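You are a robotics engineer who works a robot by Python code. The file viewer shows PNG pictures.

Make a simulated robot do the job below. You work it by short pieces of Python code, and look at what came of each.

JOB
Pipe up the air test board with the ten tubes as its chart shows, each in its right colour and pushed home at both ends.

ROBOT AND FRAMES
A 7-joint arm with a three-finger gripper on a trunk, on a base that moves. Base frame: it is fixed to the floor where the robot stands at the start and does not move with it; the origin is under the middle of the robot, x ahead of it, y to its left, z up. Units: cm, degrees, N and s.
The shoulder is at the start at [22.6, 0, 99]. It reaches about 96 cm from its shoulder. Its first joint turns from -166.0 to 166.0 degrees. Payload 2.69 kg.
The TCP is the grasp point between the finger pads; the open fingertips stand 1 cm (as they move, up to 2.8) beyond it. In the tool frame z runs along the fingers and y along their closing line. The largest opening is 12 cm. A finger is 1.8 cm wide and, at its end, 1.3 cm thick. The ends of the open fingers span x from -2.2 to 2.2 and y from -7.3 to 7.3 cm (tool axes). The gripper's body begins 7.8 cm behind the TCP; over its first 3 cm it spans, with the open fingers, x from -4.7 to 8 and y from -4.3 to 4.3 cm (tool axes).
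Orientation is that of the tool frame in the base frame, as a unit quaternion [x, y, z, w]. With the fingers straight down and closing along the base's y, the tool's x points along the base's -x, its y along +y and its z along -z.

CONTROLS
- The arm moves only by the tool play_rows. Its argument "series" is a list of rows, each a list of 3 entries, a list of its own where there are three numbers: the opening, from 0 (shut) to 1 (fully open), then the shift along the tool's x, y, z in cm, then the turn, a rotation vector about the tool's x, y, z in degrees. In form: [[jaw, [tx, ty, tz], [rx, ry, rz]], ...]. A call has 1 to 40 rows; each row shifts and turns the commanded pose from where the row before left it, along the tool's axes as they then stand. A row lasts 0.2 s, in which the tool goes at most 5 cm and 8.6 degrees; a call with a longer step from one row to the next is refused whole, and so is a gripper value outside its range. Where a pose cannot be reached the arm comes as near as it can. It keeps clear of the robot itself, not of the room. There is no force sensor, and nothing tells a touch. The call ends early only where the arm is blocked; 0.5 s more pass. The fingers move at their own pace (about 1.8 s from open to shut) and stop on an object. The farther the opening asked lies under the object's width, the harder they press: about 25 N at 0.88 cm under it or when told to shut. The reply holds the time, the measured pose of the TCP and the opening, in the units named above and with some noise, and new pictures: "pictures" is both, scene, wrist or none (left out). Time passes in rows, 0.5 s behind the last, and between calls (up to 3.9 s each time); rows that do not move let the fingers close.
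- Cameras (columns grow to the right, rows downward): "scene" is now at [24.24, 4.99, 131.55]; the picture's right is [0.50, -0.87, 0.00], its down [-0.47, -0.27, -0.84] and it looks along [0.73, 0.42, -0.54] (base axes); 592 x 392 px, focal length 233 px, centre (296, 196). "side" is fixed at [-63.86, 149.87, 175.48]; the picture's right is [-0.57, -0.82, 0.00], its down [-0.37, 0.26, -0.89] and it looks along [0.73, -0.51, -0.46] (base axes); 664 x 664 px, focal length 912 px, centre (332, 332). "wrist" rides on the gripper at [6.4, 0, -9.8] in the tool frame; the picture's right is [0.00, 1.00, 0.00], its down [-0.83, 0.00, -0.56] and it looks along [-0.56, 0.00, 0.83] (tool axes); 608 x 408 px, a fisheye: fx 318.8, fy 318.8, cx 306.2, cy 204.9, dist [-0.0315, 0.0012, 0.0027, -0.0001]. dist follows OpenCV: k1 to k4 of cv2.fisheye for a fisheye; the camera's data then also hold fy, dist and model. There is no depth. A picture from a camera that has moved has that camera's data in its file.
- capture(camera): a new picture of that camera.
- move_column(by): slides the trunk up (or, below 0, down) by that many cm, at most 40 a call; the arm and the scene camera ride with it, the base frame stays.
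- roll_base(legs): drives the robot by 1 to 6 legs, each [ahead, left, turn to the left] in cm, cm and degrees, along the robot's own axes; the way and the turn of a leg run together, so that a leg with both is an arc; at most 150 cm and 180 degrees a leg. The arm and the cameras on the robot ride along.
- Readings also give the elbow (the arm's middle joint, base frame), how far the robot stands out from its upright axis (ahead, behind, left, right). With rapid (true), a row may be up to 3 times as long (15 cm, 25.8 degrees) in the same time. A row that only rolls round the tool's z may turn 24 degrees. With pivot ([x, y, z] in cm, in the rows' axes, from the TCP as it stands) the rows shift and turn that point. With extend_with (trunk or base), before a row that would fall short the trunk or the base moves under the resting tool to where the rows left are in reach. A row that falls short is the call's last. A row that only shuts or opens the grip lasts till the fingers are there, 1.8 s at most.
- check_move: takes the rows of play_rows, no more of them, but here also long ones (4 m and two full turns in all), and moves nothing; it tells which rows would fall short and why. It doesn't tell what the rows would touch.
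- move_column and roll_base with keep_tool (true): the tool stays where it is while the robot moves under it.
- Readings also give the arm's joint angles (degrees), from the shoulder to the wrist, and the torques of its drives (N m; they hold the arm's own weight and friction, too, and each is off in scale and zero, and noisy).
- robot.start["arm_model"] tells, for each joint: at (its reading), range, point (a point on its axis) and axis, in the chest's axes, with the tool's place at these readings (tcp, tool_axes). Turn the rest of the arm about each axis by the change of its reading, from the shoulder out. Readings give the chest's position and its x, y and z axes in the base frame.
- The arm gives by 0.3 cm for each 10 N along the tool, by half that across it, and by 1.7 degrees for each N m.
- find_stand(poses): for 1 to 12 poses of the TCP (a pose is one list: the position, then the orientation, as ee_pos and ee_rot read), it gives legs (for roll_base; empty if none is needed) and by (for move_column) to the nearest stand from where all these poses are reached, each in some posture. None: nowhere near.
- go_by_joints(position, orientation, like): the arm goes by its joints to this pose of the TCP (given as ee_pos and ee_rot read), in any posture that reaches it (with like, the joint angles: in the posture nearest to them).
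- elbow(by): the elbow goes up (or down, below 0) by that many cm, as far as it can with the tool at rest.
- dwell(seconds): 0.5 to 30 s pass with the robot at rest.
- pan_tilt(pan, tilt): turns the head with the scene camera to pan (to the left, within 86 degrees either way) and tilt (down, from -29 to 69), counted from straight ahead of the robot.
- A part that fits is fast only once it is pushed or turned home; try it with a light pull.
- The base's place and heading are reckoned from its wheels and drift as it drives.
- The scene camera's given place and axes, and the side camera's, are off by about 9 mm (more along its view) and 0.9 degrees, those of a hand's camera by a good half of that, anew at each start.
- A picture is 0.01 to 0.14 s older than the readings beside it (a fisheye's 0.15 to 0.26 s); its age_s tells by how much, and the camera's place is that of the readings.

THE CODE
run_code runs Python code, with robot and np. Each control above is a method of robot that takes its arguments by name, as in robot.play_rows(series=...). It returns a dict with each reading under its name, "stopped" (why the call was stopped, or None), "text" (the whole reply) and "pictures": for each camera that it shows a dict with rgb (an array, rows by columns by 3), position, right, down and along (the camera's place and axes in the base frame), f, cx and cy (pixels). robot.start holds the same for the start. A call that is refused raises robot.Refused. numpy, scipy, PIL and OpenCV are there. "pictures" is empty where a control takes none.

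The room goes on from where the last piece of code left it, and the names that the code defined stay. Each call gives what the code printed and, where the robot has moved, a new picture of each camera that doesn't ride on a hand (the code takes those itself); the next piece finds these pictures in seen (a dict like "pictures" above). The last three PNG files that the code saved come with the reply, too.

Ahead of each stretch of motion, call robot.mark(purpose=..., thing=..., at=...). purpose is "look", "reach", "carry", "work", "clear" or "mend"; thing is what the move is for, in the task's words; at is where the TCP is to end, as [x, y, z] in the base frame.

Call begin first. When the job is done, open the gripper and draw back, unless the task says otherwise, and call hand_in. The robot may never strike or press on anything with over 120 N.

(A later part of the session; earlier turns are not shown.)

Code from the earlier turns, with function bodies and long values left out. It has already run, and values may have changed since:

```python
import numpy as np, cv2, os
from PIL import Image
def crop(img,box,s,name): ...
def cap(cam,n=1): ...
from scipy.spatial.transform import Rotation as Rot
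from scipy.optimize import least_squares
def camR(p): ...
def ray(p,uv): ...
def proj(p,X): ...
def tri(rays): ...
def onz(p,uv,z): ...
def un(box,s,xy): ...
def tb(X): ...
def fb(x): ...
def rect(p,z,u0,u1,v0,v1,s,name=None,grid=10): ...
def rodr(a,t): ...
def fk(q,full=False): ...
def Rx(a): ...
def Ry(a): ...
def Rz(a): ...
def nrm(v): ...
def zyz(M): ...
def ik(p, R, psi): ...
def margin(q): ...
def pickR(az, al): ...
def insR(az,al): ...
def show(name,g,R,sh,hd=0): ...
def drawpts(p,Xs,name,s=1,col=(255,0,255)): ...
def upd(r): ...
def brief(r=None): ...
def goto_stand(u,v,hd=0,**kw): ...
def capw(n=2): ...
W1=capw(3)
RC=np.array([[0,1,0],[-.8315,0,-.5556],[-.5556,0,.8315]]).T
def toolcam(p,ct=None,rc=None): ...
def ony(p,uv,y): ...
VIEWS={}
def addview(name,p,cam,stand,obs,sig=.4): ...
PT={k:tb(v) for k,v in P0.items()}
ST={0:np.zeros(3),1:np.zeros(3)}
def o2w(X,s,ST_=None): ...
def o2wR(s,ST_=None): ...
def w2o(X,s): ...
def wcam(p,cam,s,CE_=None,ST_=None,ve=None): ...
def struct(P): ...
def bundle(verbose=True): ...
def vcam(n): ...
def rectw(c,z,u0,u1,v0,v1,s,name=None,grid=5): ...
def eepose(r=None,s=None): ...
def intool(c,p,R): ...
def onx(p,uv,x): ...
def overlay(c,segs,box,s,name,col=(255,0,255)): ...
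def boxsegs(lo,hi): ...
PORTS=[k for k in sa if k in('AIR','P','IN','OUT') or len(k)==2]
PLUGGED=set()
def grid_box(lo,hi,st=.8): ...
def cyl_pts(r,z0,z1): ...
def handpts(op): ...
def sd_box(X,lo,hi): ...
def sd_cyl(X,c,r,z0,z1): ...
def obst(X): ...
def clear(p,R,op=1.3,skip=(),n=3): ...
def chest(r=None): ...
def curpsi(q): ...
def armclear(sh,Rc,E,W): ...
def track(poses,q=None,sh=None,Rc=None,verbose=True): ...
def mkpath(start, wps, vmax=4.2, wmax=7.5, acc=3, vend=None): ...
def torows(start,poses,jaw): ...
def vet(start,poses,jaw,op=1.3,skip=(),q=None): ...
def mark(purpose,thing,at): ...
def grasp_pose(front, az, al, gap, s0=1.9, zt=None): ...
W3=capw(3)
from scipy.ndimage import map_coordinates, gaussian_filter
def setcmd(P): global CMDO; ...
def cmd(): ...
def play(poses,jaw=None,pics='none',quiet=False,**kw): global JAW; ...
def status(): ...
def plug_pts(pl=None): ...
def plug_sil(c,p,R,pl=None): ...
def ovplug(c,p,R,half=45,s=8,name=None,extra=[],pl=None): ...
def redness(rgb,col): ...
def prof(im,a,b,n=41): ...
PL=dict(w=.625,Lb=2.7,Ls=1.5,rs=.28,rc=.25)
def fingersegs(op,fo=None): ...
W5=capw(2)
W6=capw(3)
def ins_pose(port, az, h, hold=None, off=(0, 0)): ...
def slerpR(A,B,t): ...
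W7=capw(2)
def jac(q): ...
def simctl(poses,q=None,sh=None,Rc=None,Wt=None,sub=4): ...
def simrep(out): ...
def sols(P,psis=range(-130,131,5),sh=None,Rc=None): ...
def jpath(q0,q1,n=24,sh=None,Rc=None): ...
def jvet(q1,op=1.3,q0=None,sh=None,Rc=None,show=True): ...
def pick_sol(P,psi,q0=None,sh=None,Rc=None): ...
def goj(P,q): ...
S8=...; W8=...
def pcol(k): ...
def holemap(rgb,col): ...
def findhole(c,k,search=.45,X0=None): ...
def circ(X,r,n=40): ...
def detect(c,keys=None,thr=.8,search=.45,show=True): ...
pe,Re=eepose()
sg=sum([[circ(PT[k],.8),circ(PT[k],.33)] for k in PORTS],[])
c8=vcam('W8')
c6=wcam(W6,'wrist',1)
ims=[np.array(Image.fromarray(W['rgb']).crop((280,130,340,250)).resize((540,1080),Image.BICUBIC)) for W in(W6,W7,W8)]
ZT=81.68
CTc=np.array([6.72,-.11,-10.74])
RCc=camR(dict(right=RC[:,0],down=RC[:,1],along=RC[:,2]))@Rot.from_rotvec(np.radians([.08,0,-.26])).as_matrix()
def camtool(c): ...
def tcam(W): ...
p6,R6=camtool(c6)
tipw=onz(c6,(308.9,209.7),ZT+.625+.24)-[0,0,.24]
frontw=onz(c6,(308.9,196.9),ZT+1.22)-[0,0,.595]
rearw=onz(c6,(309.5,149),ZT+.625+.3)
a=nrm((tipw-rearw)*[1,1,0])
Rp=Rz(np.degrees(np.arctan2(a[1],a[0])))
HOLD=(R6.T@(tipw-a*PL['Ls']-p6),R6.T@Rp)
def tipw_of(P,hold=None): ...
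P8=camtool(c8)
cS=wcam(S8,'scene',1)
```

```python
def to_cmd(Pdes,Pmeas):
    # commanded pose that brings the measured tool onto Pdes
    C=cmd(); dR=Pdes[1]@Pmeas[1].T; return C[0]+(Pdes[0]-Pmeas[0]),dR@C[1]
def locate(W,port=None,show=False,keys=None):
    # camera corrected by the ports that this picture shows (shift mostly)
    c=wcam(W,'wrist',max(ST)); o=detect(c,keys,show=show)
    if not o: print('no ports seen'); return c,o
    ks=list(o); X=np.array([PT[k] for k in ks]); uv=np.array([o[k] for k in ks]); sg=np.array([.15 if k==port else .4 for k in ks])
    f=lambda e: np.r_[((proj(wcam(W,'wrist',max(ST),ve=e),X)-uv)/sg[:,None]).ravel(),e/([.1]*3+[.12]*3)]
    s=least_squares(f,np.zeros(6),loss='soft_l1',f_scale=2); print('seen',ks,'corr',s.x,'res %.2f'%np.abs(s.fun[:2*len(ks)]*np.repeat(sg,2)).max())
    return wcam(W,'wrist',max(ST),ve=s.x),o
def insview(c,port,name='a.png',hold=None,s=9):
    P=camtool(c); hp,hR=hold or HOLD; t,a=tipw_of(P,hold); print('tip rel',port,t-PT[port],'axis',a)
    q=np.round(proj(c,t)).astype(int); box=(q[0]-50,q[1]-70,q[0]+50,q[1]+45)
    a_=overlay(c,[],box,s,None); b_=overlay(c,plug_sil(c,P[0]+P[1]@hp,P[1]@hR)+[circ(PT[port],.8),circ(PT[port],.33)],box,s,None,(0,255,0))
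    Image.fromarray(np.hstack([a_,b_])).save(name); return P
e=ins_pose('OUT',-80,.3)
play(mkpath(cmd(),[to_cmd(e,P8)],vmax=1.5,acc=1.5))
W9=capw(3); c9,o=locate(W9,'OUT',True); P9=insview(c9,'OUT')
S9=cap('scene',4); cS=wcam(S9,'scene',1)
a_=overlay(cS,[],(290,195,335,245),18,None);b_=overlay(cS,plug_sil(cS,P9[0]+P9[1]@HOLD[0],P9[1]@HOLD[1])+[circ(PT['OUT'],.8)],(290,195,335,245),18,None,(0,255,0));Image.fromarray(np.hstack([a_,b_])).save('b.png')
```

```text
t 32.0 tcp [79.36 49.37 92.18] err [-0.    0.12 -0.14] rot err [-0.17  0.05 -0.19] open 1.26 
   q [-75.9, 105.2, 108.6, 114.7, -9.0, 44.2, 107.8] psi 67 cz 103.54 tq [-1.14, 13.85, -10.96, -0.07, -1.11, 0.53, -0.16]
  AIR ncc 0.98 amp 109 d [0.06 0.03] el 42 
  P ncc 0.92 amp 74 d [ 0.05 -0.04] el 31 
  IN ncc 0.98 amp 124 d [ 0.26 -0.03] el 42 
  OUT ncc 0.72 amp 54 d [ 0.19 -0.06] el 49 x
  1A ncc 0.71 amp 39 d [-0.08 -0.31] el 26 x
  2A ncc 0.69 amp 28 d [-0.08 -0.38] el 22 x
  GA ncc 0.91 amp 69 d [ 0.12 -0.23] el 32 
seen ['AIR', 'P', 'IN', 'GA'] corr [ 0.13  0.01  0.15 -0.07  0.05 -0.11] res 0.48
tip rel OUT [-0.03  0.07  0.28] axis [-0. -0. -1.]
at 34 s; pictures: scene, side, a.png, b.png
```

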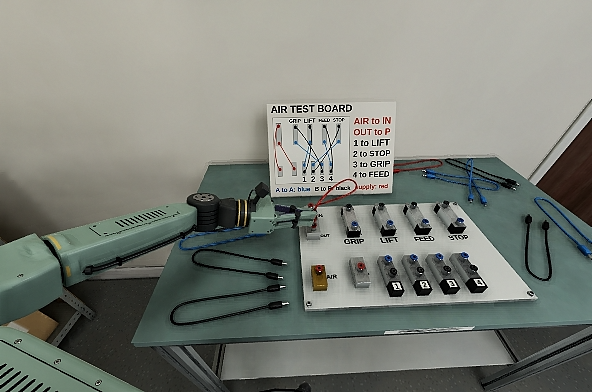

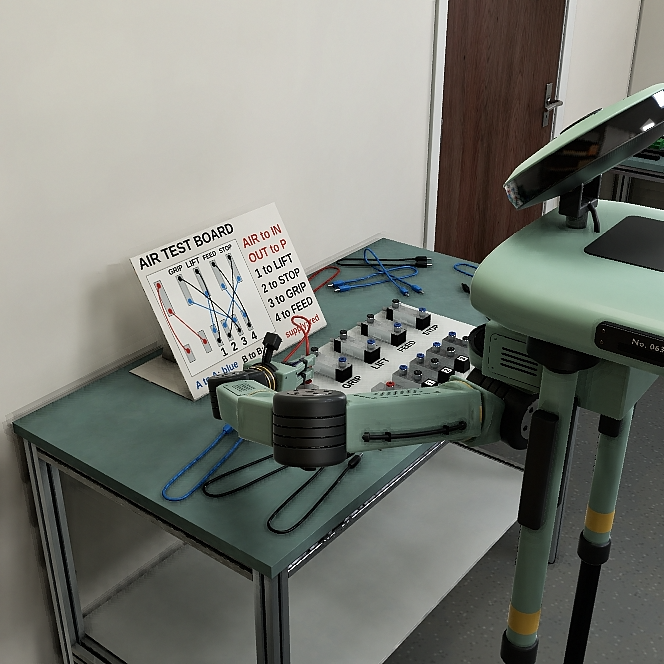

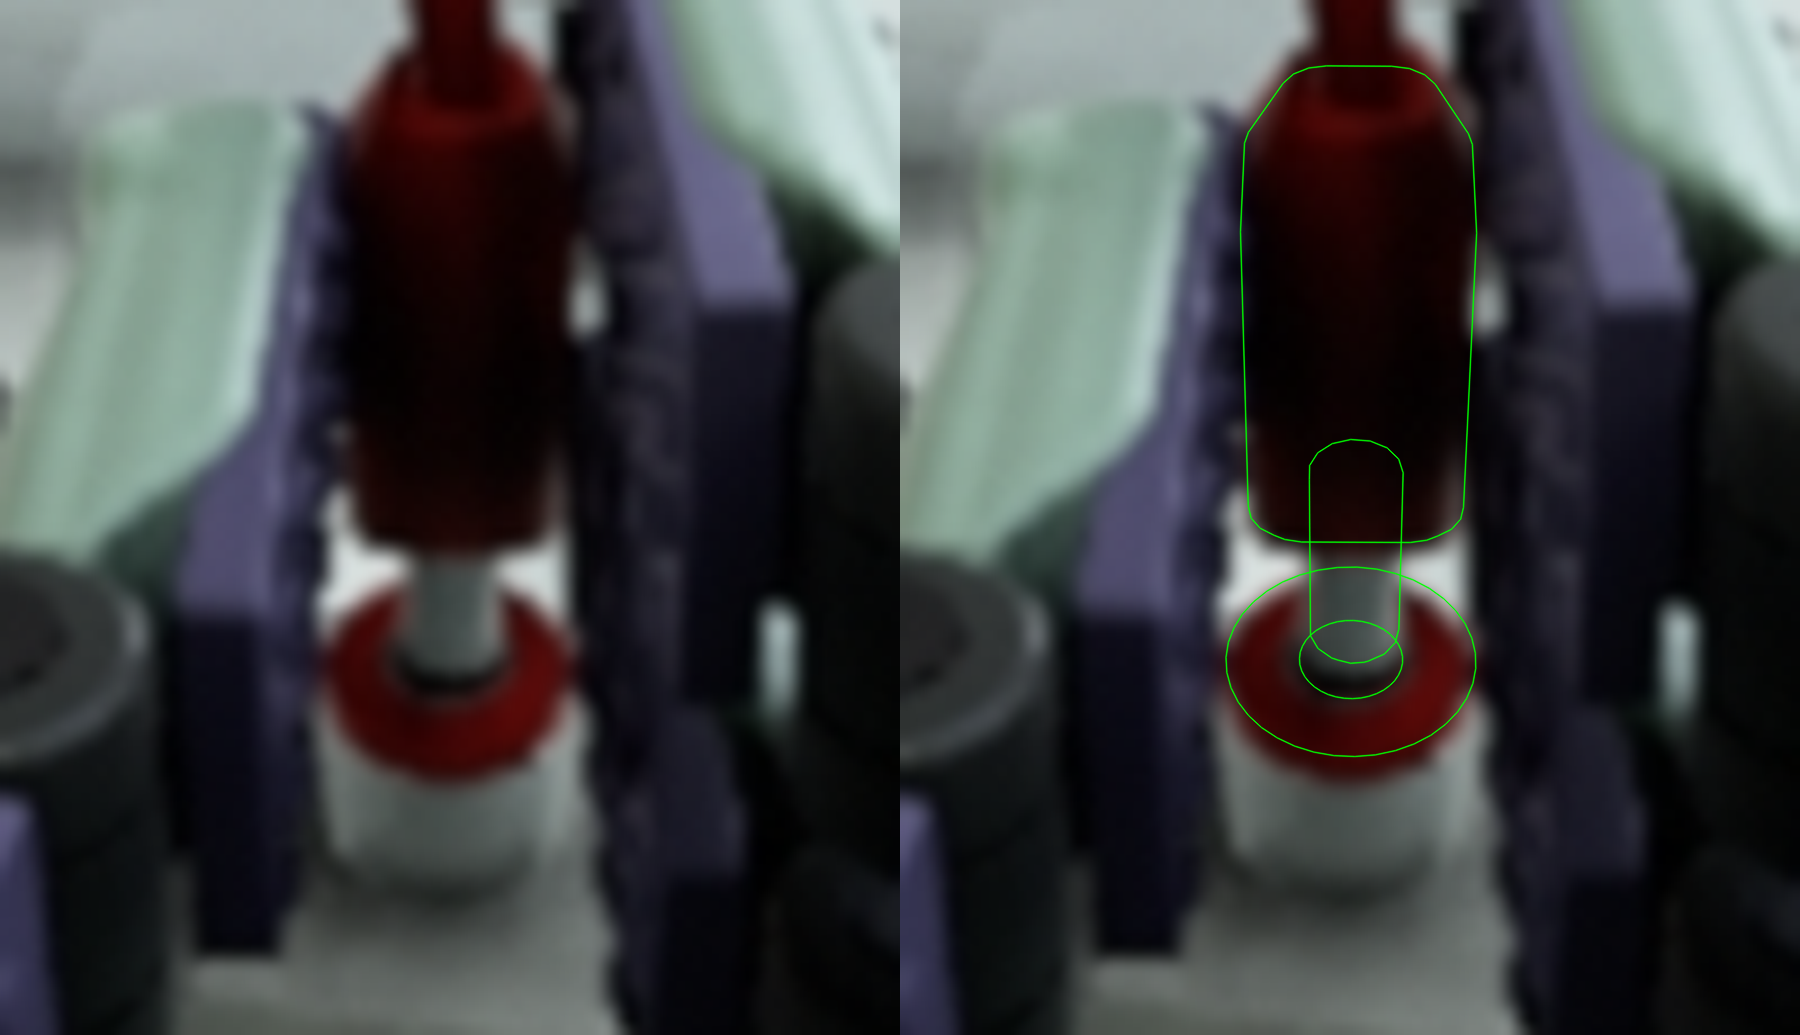

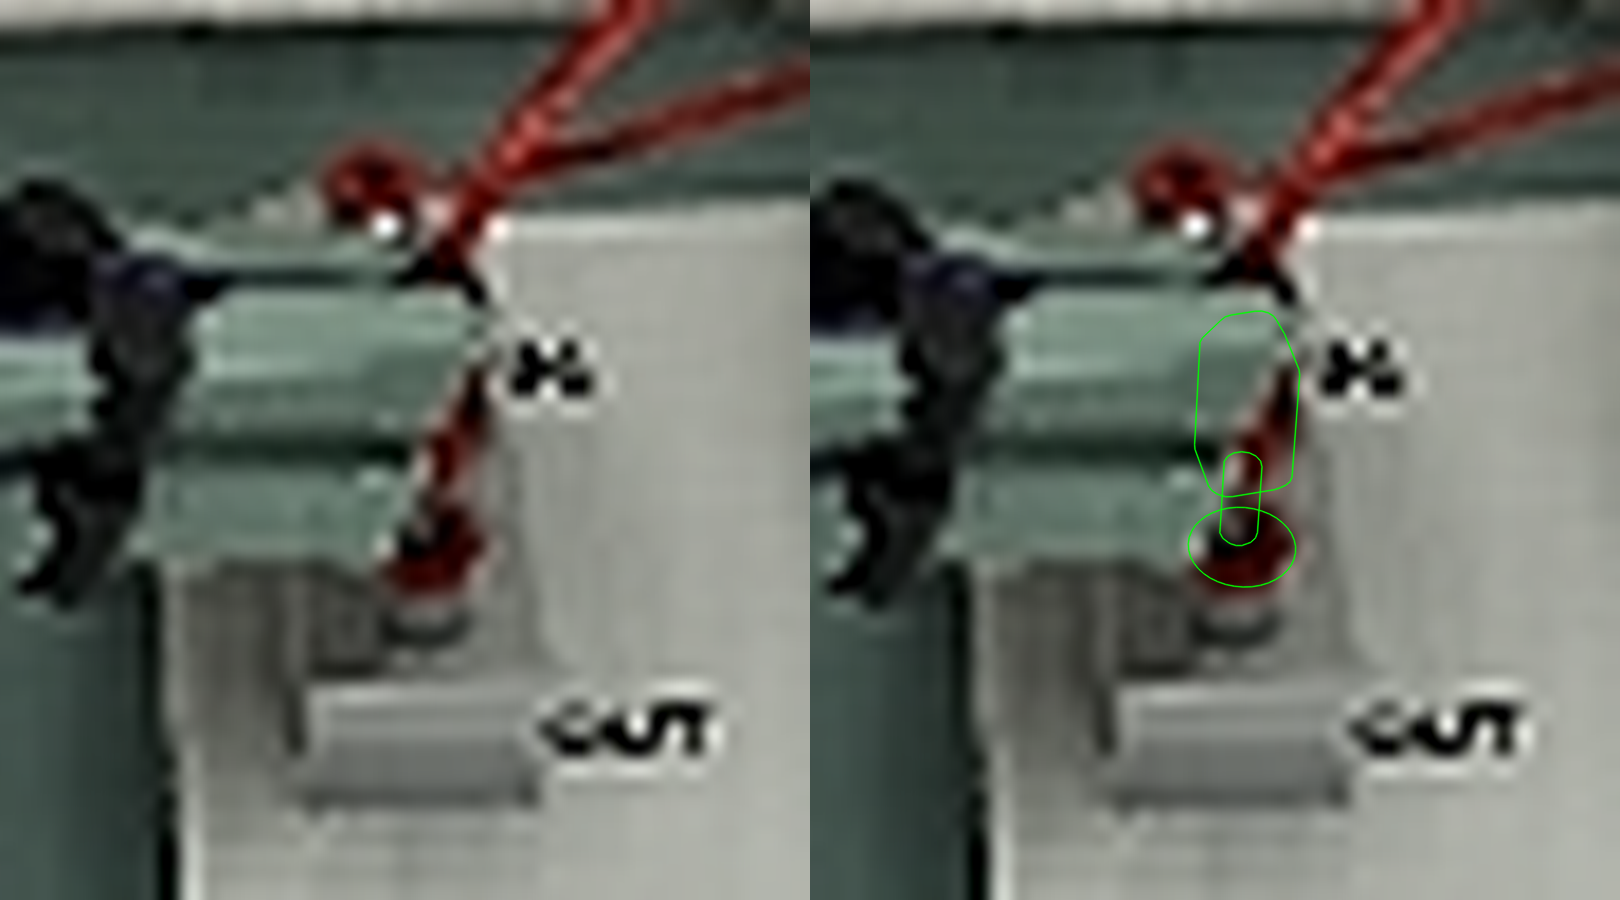

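```python
def shift(d,n=1,jaw=None,**kw):
    C=cmd(); d=np.array(d,float); return play([(C[0]+d*(i+1)/n,C[1]) for i in range(n)],jaw,**kw)
mark('work','red tube, first end into OUT',ins_pose('OUT',-80,-1.5)[0])
C=cmd(); play([(C[0]+[.02,-.05,-z],C[1]) for z in(.15,.4,.7,1.0)])
W10=capw(2); c10,o=locate(W10,'OUT'); P10=insview(c10,'OUT')
```

```text
t 34.9 tcp [79.43 49.13 91.32] err [ 0.04 -0.07 -0.  ] rot err [-0.08  0.36 -0.1 ] open 1.26 
   q [-75.7, 104.0, 109.3, 114.5, -8.3, 43.9, 108.5] psi 68 cz 103.55 tq [-0.69, 13.48, -8.83, 0.11, -0.28, 0.42, -0.14]
seen ['AIR', 'P', 'IN', 'GA'] corr [ 0.08 -0.11 -0.09 -0.    0.06 -0.01] res 0.56
tip rel OUT [-0.   -0.06 -0.26] axis [-0.   -0.01 -1.  ]
at 35 s; pictures: scene, side, a.png
```

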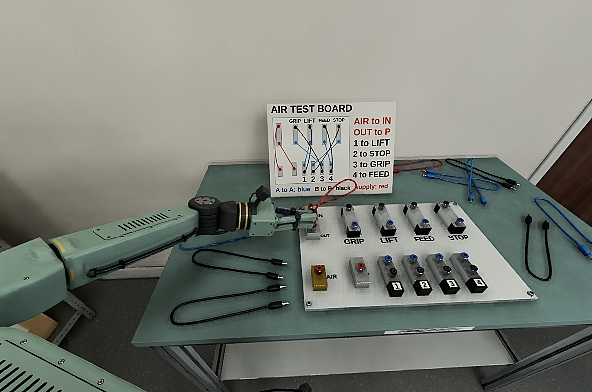

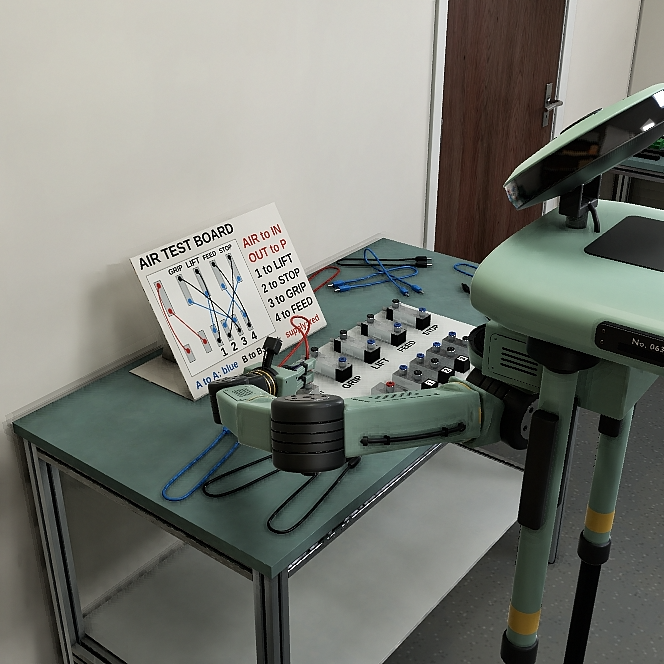

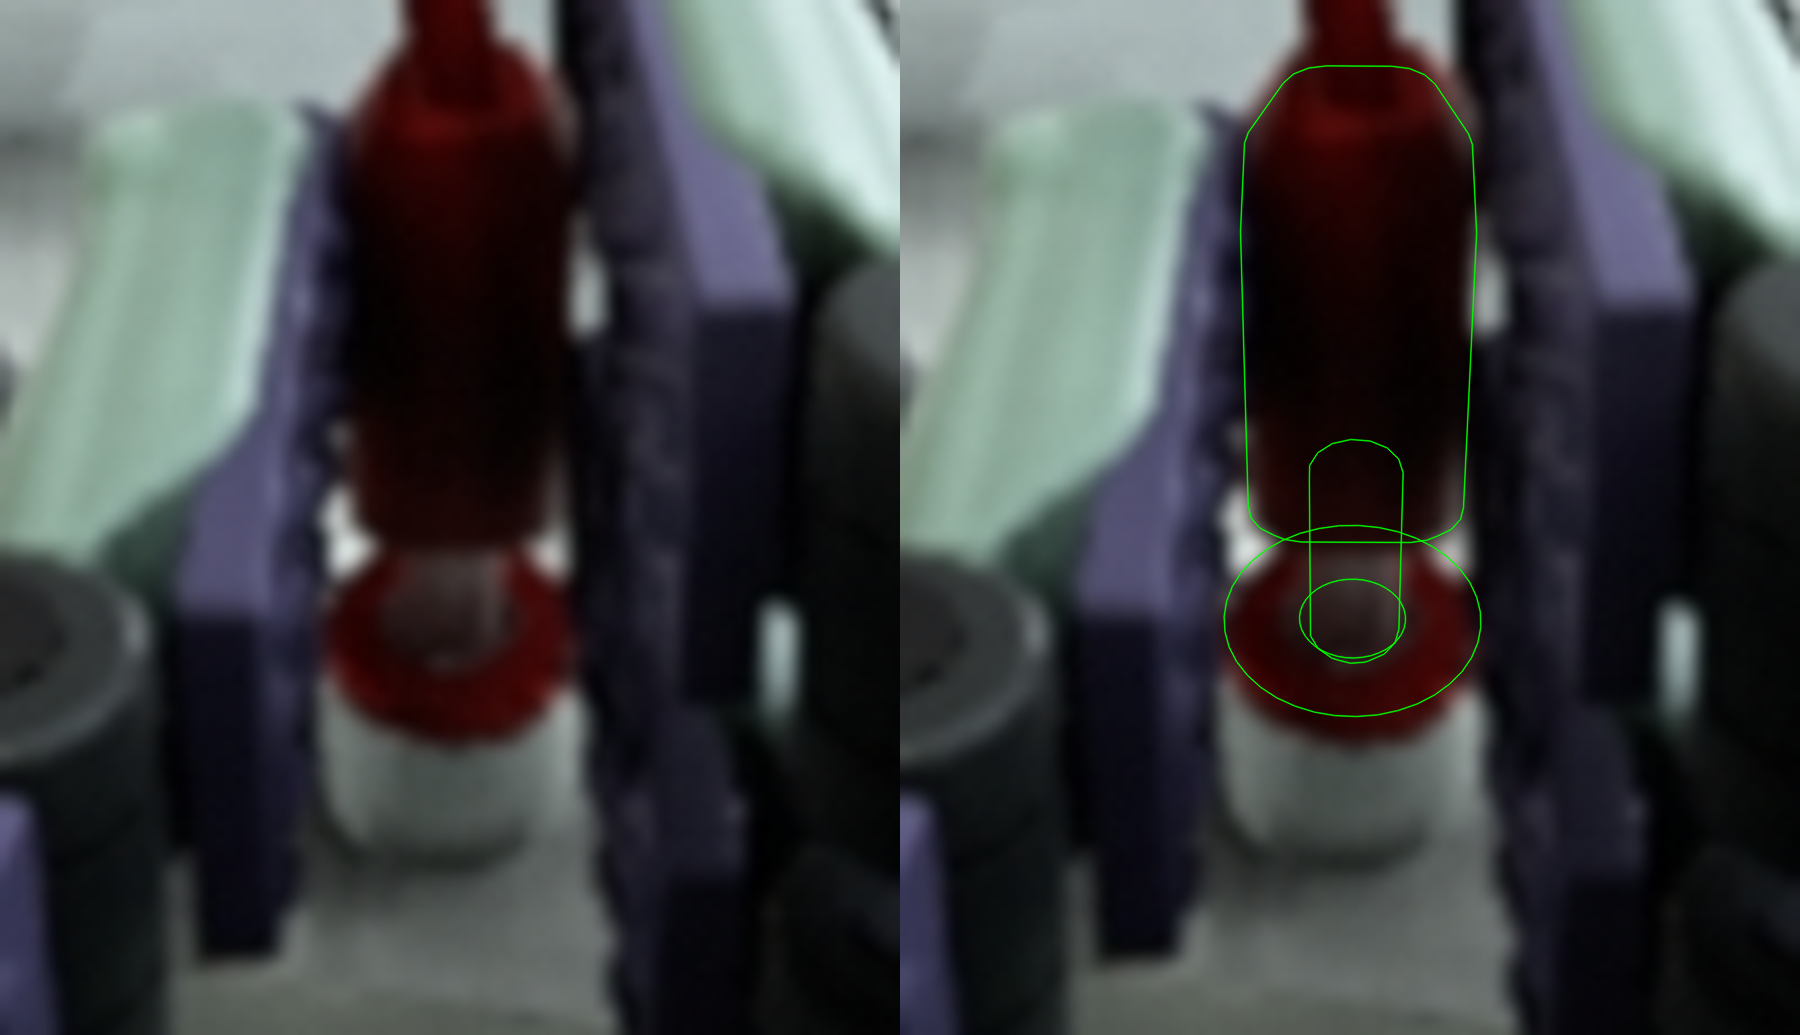

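```python
W10=capw(2); print(W10['age_s'], W10['r'].keys()); c10,o=locate(W10,'OUT'); P10=insview(c10,'OUT'); print(W10['position'],W9['position'])
```

```text
0.222 dict_keys(['stopped', 'text', 'taken', 'pictures'])
seen ['AIR', 'P', 'IN', 'GA'] corr [ 0.08 -0.11 -0.09 -0.    0.06 -0.01] res 0.54
tip rel OUT [-0.   -0.06 -0.26] axis [-0.   -0.01 -1.  ]
[58.28 78.79 99.99] [ 58.28  78.91 100.87]
at 35 s; pictures: a.png
```

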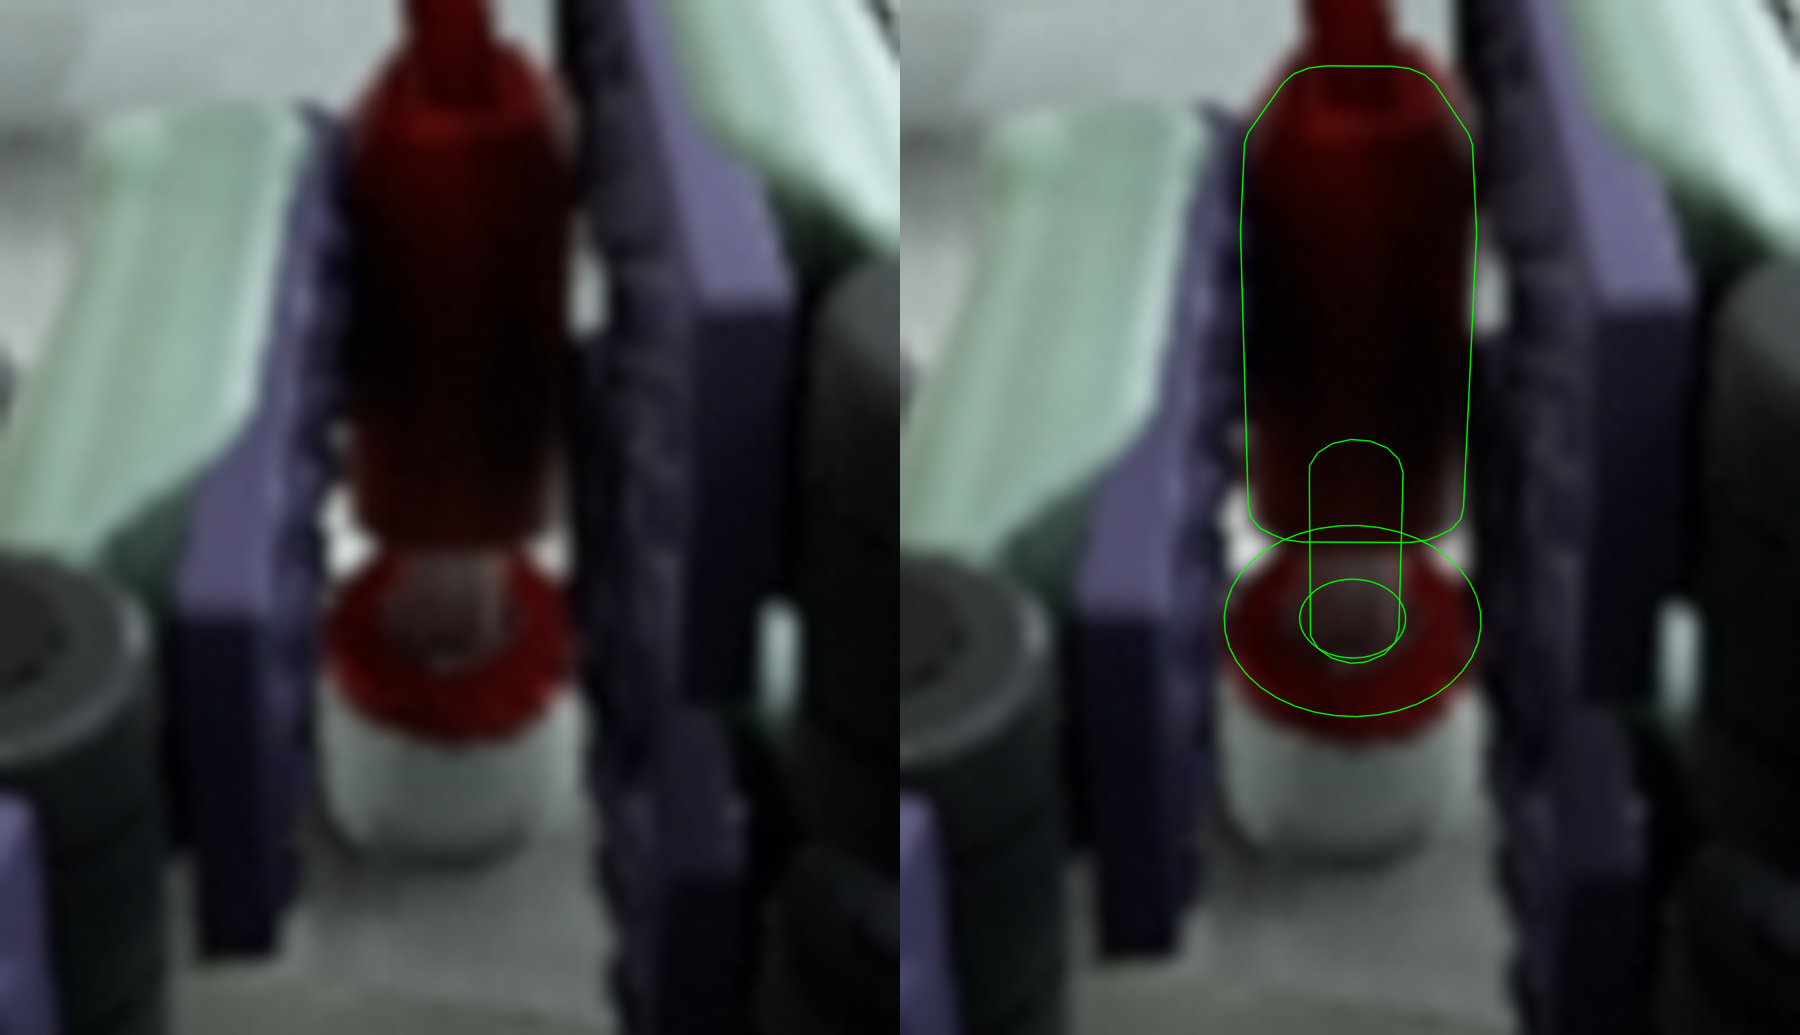

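```python
C=cmd(); play([(C[0]+[0,0,-z],C[1]) for z in(.2,.4,.6,.6,.6)])
W11=capw(2); c11,o=locate(W11,'OUT'); P11=insview(c11,'OUT'); print(W11['position'])
```

```text
t 36.0 tcp [79.37 49.29 91.04] err [-0.01  0.09  0.32] rot err [-0.06  0.64  0.06] open 1.26 
   q [-75.6, 103.2, 109.7, 114.3, -7.9, 43.9, 108.9] psi 68 cz 103.59 tq [-0.52, 13.43, -6.93, 0.68, 0.63, -0.03, -0.21]
seen ['AIR', 'P', 'IN', 'GA'] corr [ 0.03  0.02  0.11 -0.06  0.01 -0.15] res 0.65
tip rel OUT [-0.03  0.04 -0.96] axis [ 0.   -0.01 -1.  ]
[58.08 78.86 99.51]
at 36 s; pictures: scene, side, a.png
```

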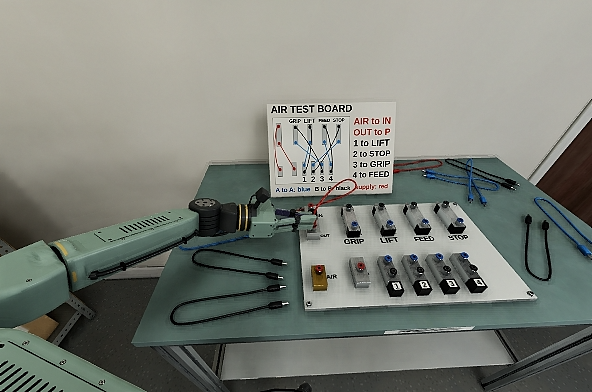

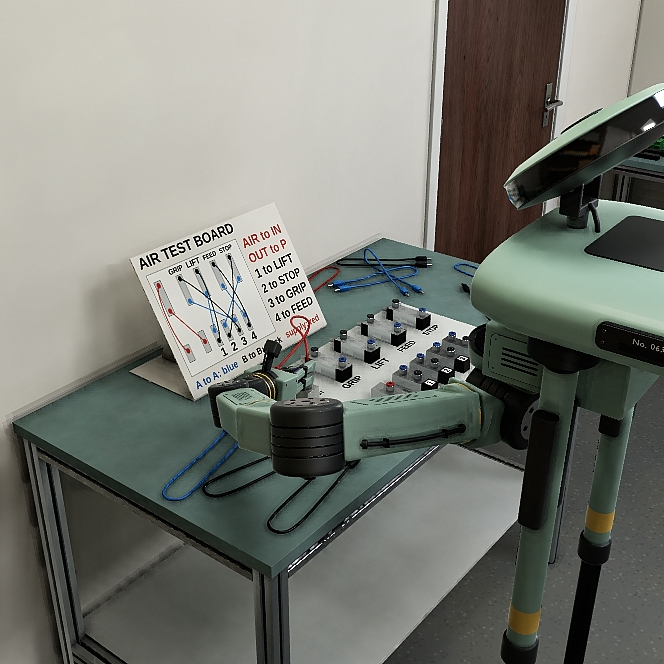

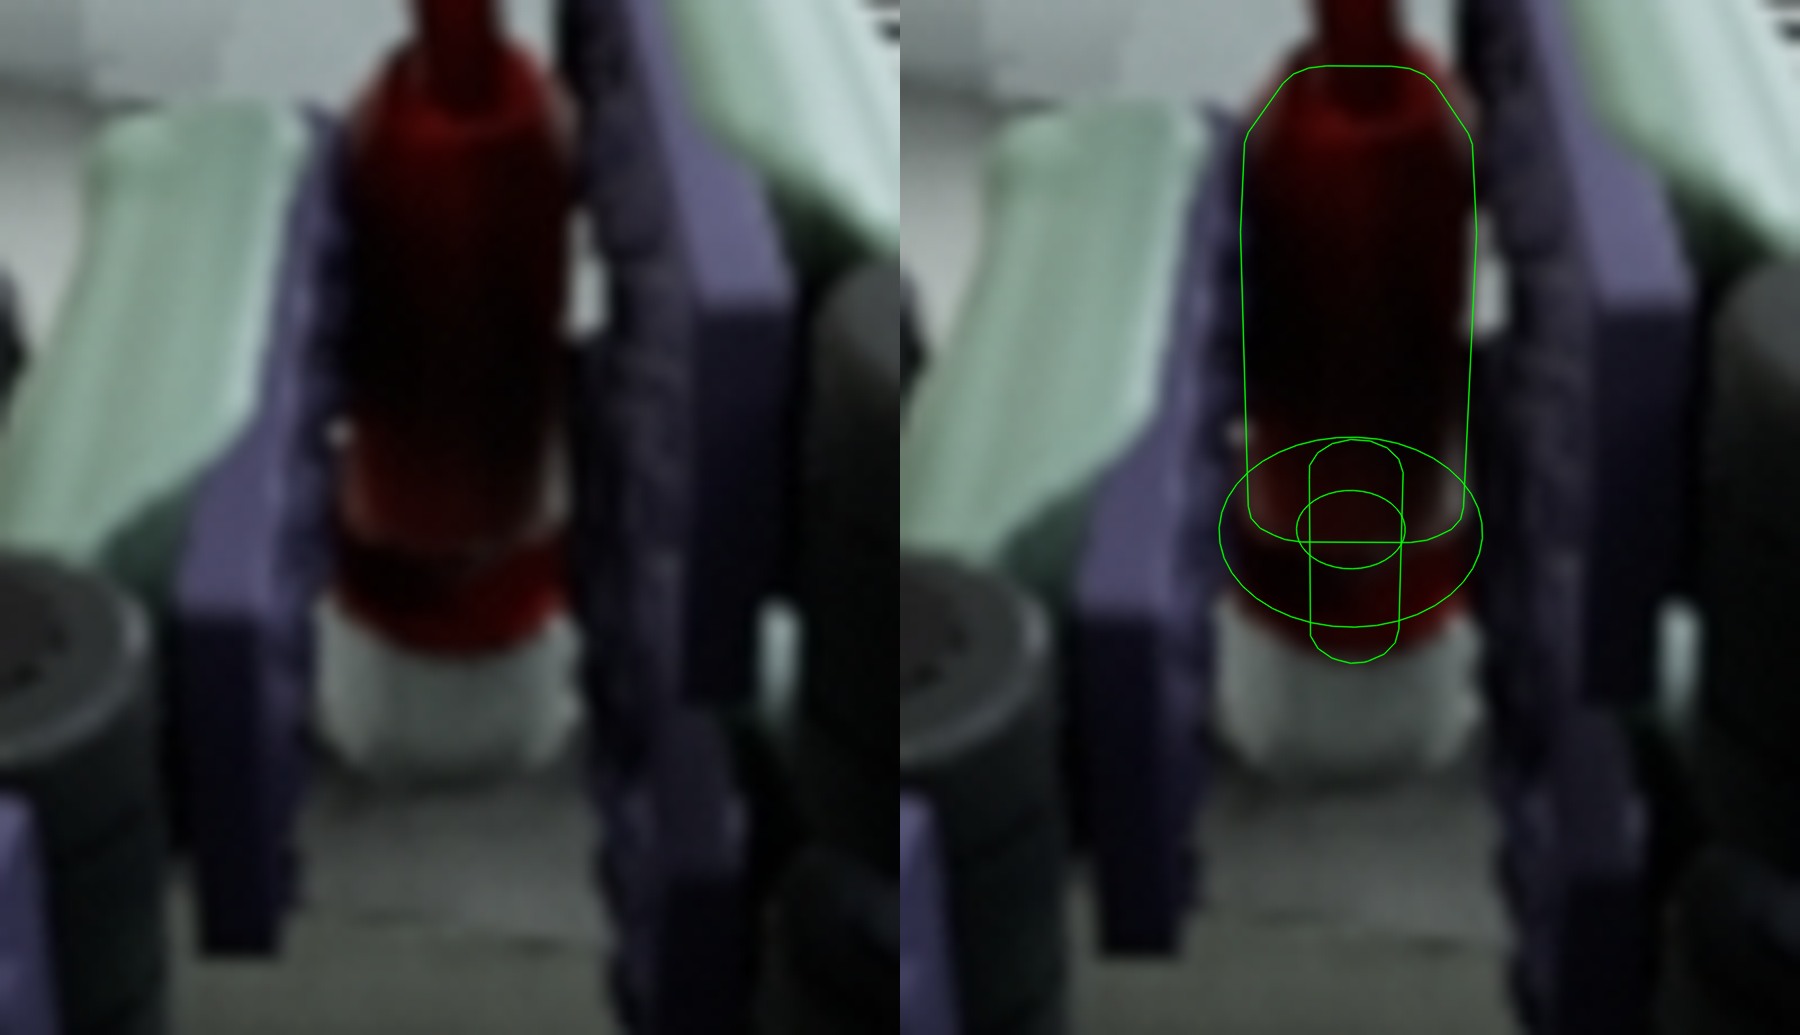

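```python
C=cmd(); play([(C[0]+[0,0,-z],C[1]) for z in(.2,.4,.5,.5,.5)])
W12=capw(2); c12,o=locate(W12,'OUT'); P12=insview(c12,'OUT'); print(W12['position'])
```

```text
t 37.1 tcp [79.34 49.28 90.66] err [-0.04  0.08  0.44] rot err [-0.06  0.64  0.06] open 1.26 
   q [-75.4, 102.7, 110.0, 114.0, -7.6, 43.9, 109.1] psi 68 cz 103.58 tq [-0.79, 12.66, -5.91, 0.24, 0.8, -0.3, -0.16]
seen ['AIR', 'P', 'IN', 'GA'] corr [ 0.16  0.01  0.   -0.05  0.1  -0.09] res 0.59
tip rel OUT [ 0.05  0.03 -1.29] axis [ 0.   -0.01 -1.  ]
[58.31 78.93 99.07]
at 37 s; pictures: scene, side, a.png
```

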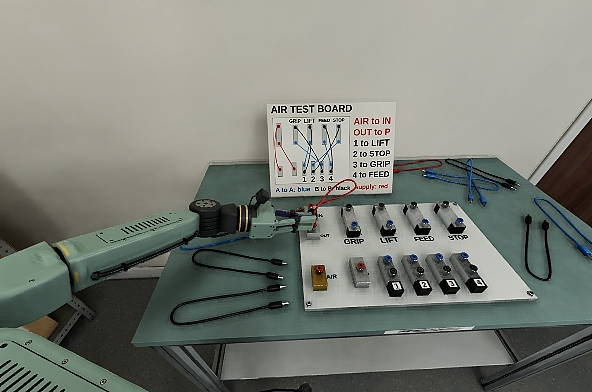

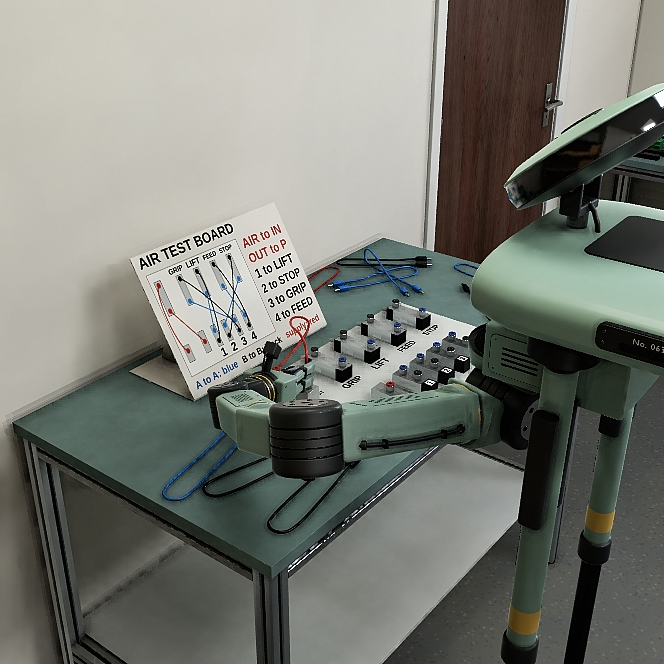

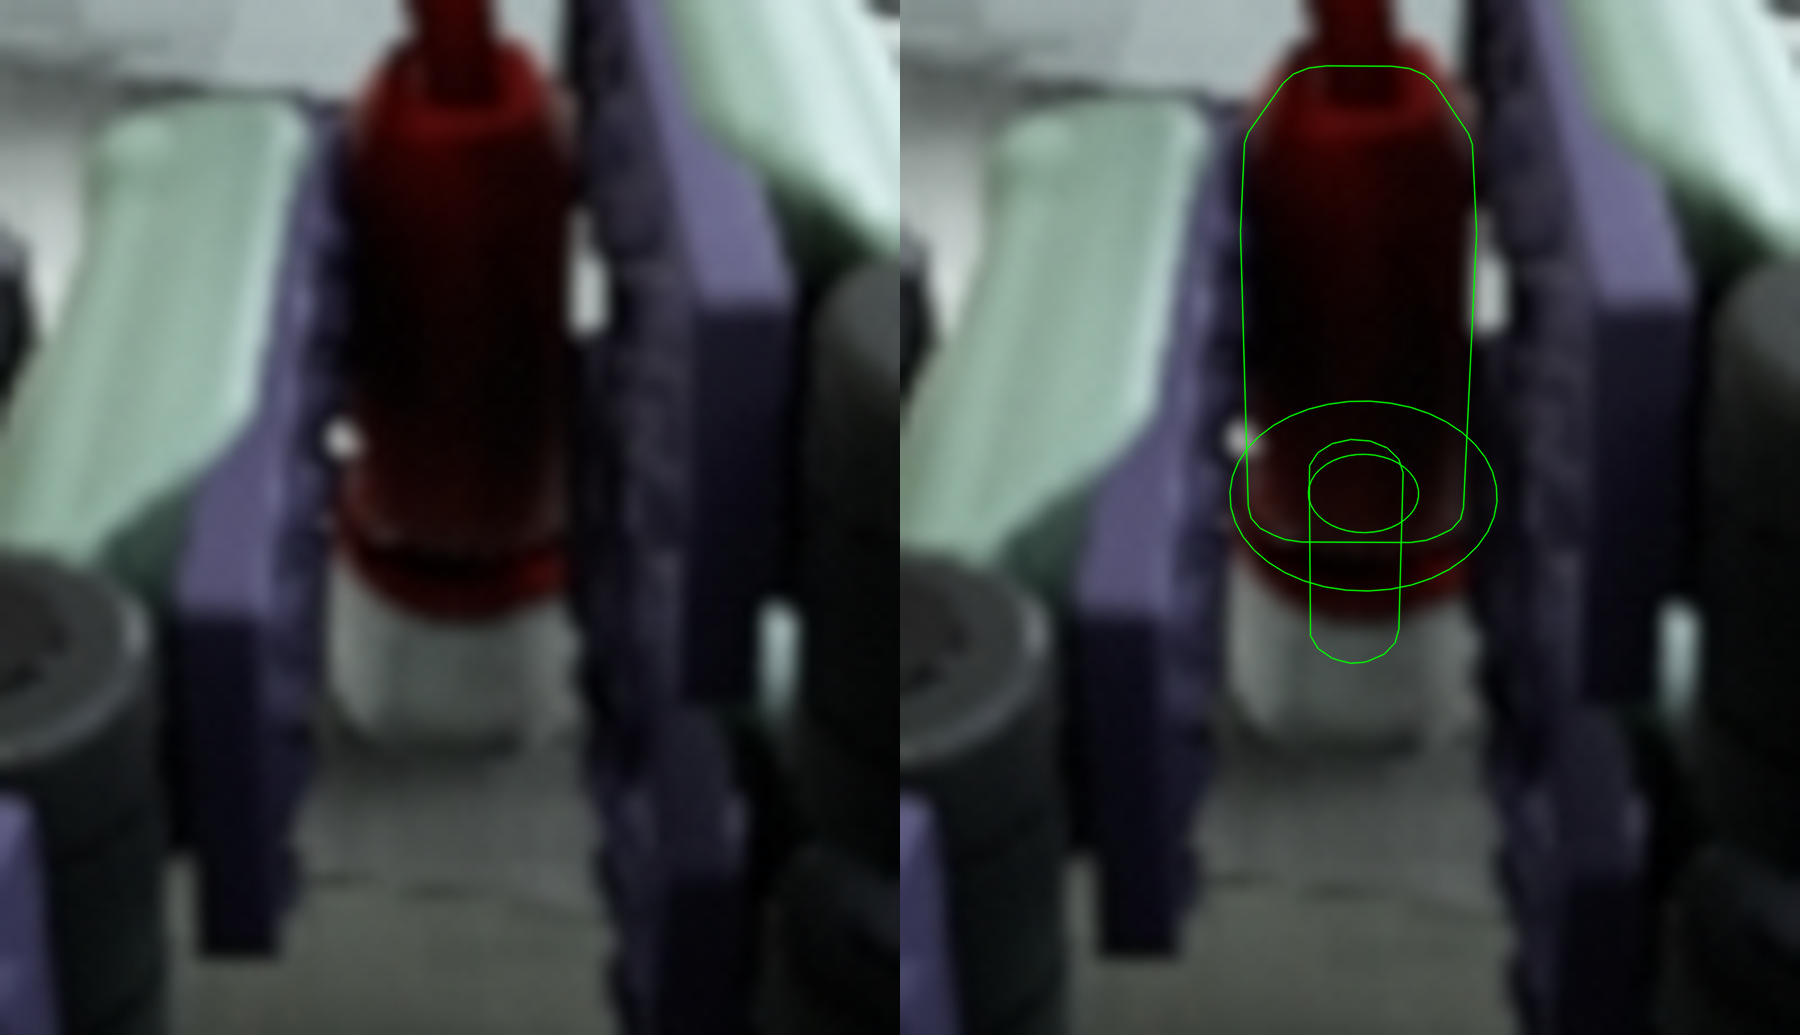

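```python
C=cmd(); play([(C[0]+[0,0,-z],C[1]) for z in(.2,.4,.5,.5,.5)])
W13=capw(2); c13,o=locate(W13,'OUT'); P13=insview(c13,'OUT'); print(W13['position'])
```

```text
t 38.2 tcp [79.35 49.33 90.4 ] err [-0.04  0.13  0.68] rot err [-0.01  1.07  0.13] open 1.26 
   q [-75.2, 102.9, 110.5, 114.0, -8.8, 43.9, 110.4] psi 68 cz 103.36 tq [-0.28, 13.19, -2.83, 0.95, 1.97, -0.74, -0.19]
seen ['AIR', 'P', 'IN', 'GA'] corr [ 0.1   0.14 -0.02 -0.08  0.07 -0.13] res 0.64
tip rel OUT [ 0.04 -0.06 -1.51] axis [ 0.01 -0.02 -1.  ]
[58.27 78.75 98.86]
at 38 s; pictures: scene, side, a.png
```

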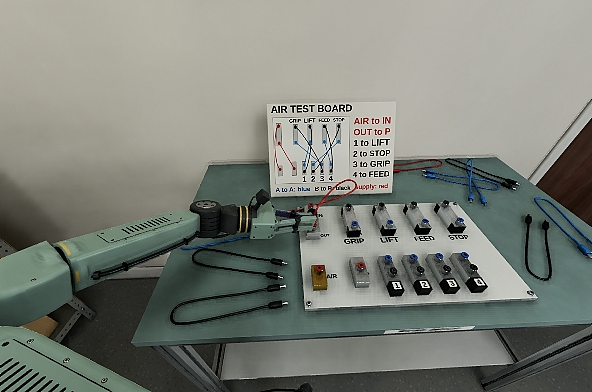

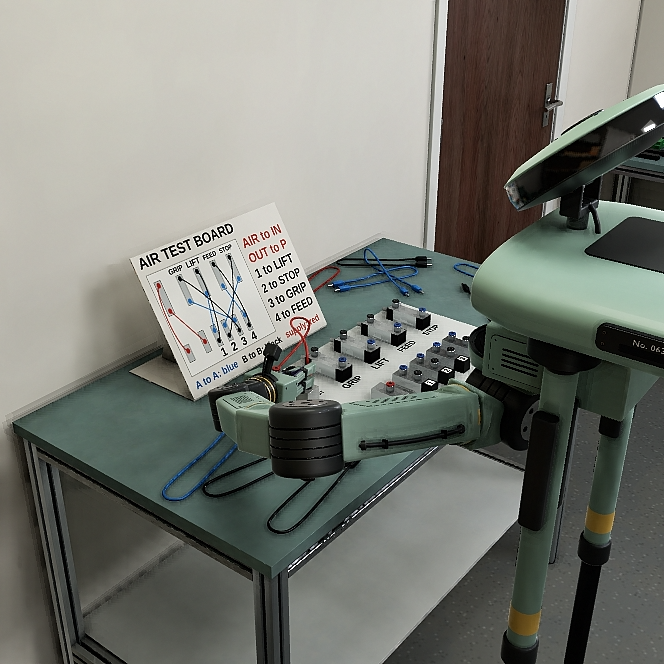

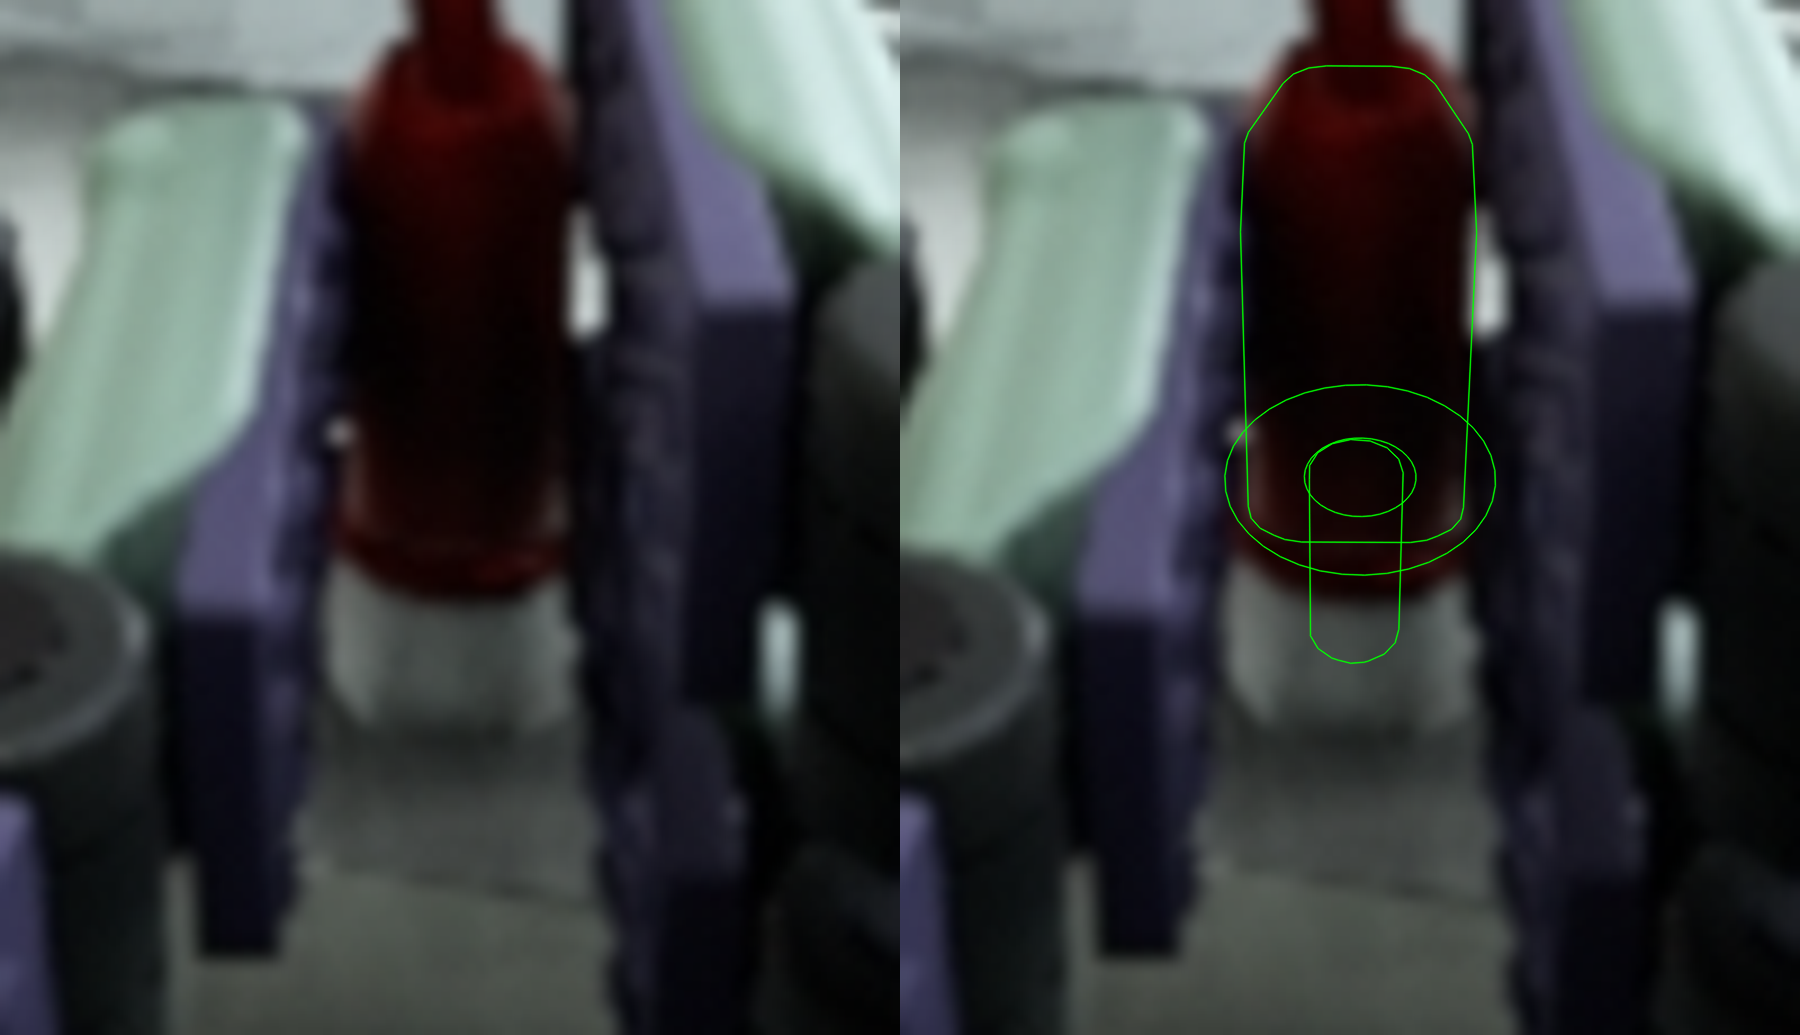

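```python
C=cmd(); play([(C[0]+[0,0,-z],C[1]) for z in(.3,.3,.3)])
W14=capw(2); c14,o=locate(W14,'OUT'); P14=insview(c14,'OUT','a.png')
C=cmd(); play([(C[0]+[0,0,z],C[1]) for z in(.6,1.1,1.45,1.45,1.45)])
W15=capw(2); c15,o=locate(W15,'OUT'); P15=insview(c15,'OUT','b.png')
```

```text
t 38.9 tcp [79.48 49.37 90.02] err [0.09 0.17 0.6 ] rot err [-0.14  1.04  0.03] open 1.26 
   q [-75.0, 102.6, 110.9, 113.7, -8.5, 44.1, 110.4] psi 68 cz 103.36 tq [-0.4, 13.28, -3.36, -0.19, 1.91, -1.36, -0.19]
seen ['AIR', 'P', 'IN', 'GA'] corr [ 0.06  0.    0.05 -0.03  0.03 -0.04] res 0.53
tip rel OUT [ 0.06 -0.04 -1.86] axis [ 0.01 -0.02 -1.  ]
t 40.0 tcp [79.36 49.28 90.75] err [-0.02  0.08 -0.12] rot err [-0.12 -0.16 -0.03] open 1.26 
   q [-75.3, 104.2, 109.9, 114.3, -8.4, 43.8, 109.0] psi 67 cz 103.42 tq [-1.67, 13.33, -12.31, -0.11, -1.81, 0.82, -0.15]
seen ['AIR'] corr [-0.09  0.14  0.06 -0.05 -0.05  0.04] res 0.11
tip rel OUT [ 0.24  0.27 -1.13] axis [ 0.  0. -1.]
at 40 s; pictures: scene, side, a.png, b.png
```

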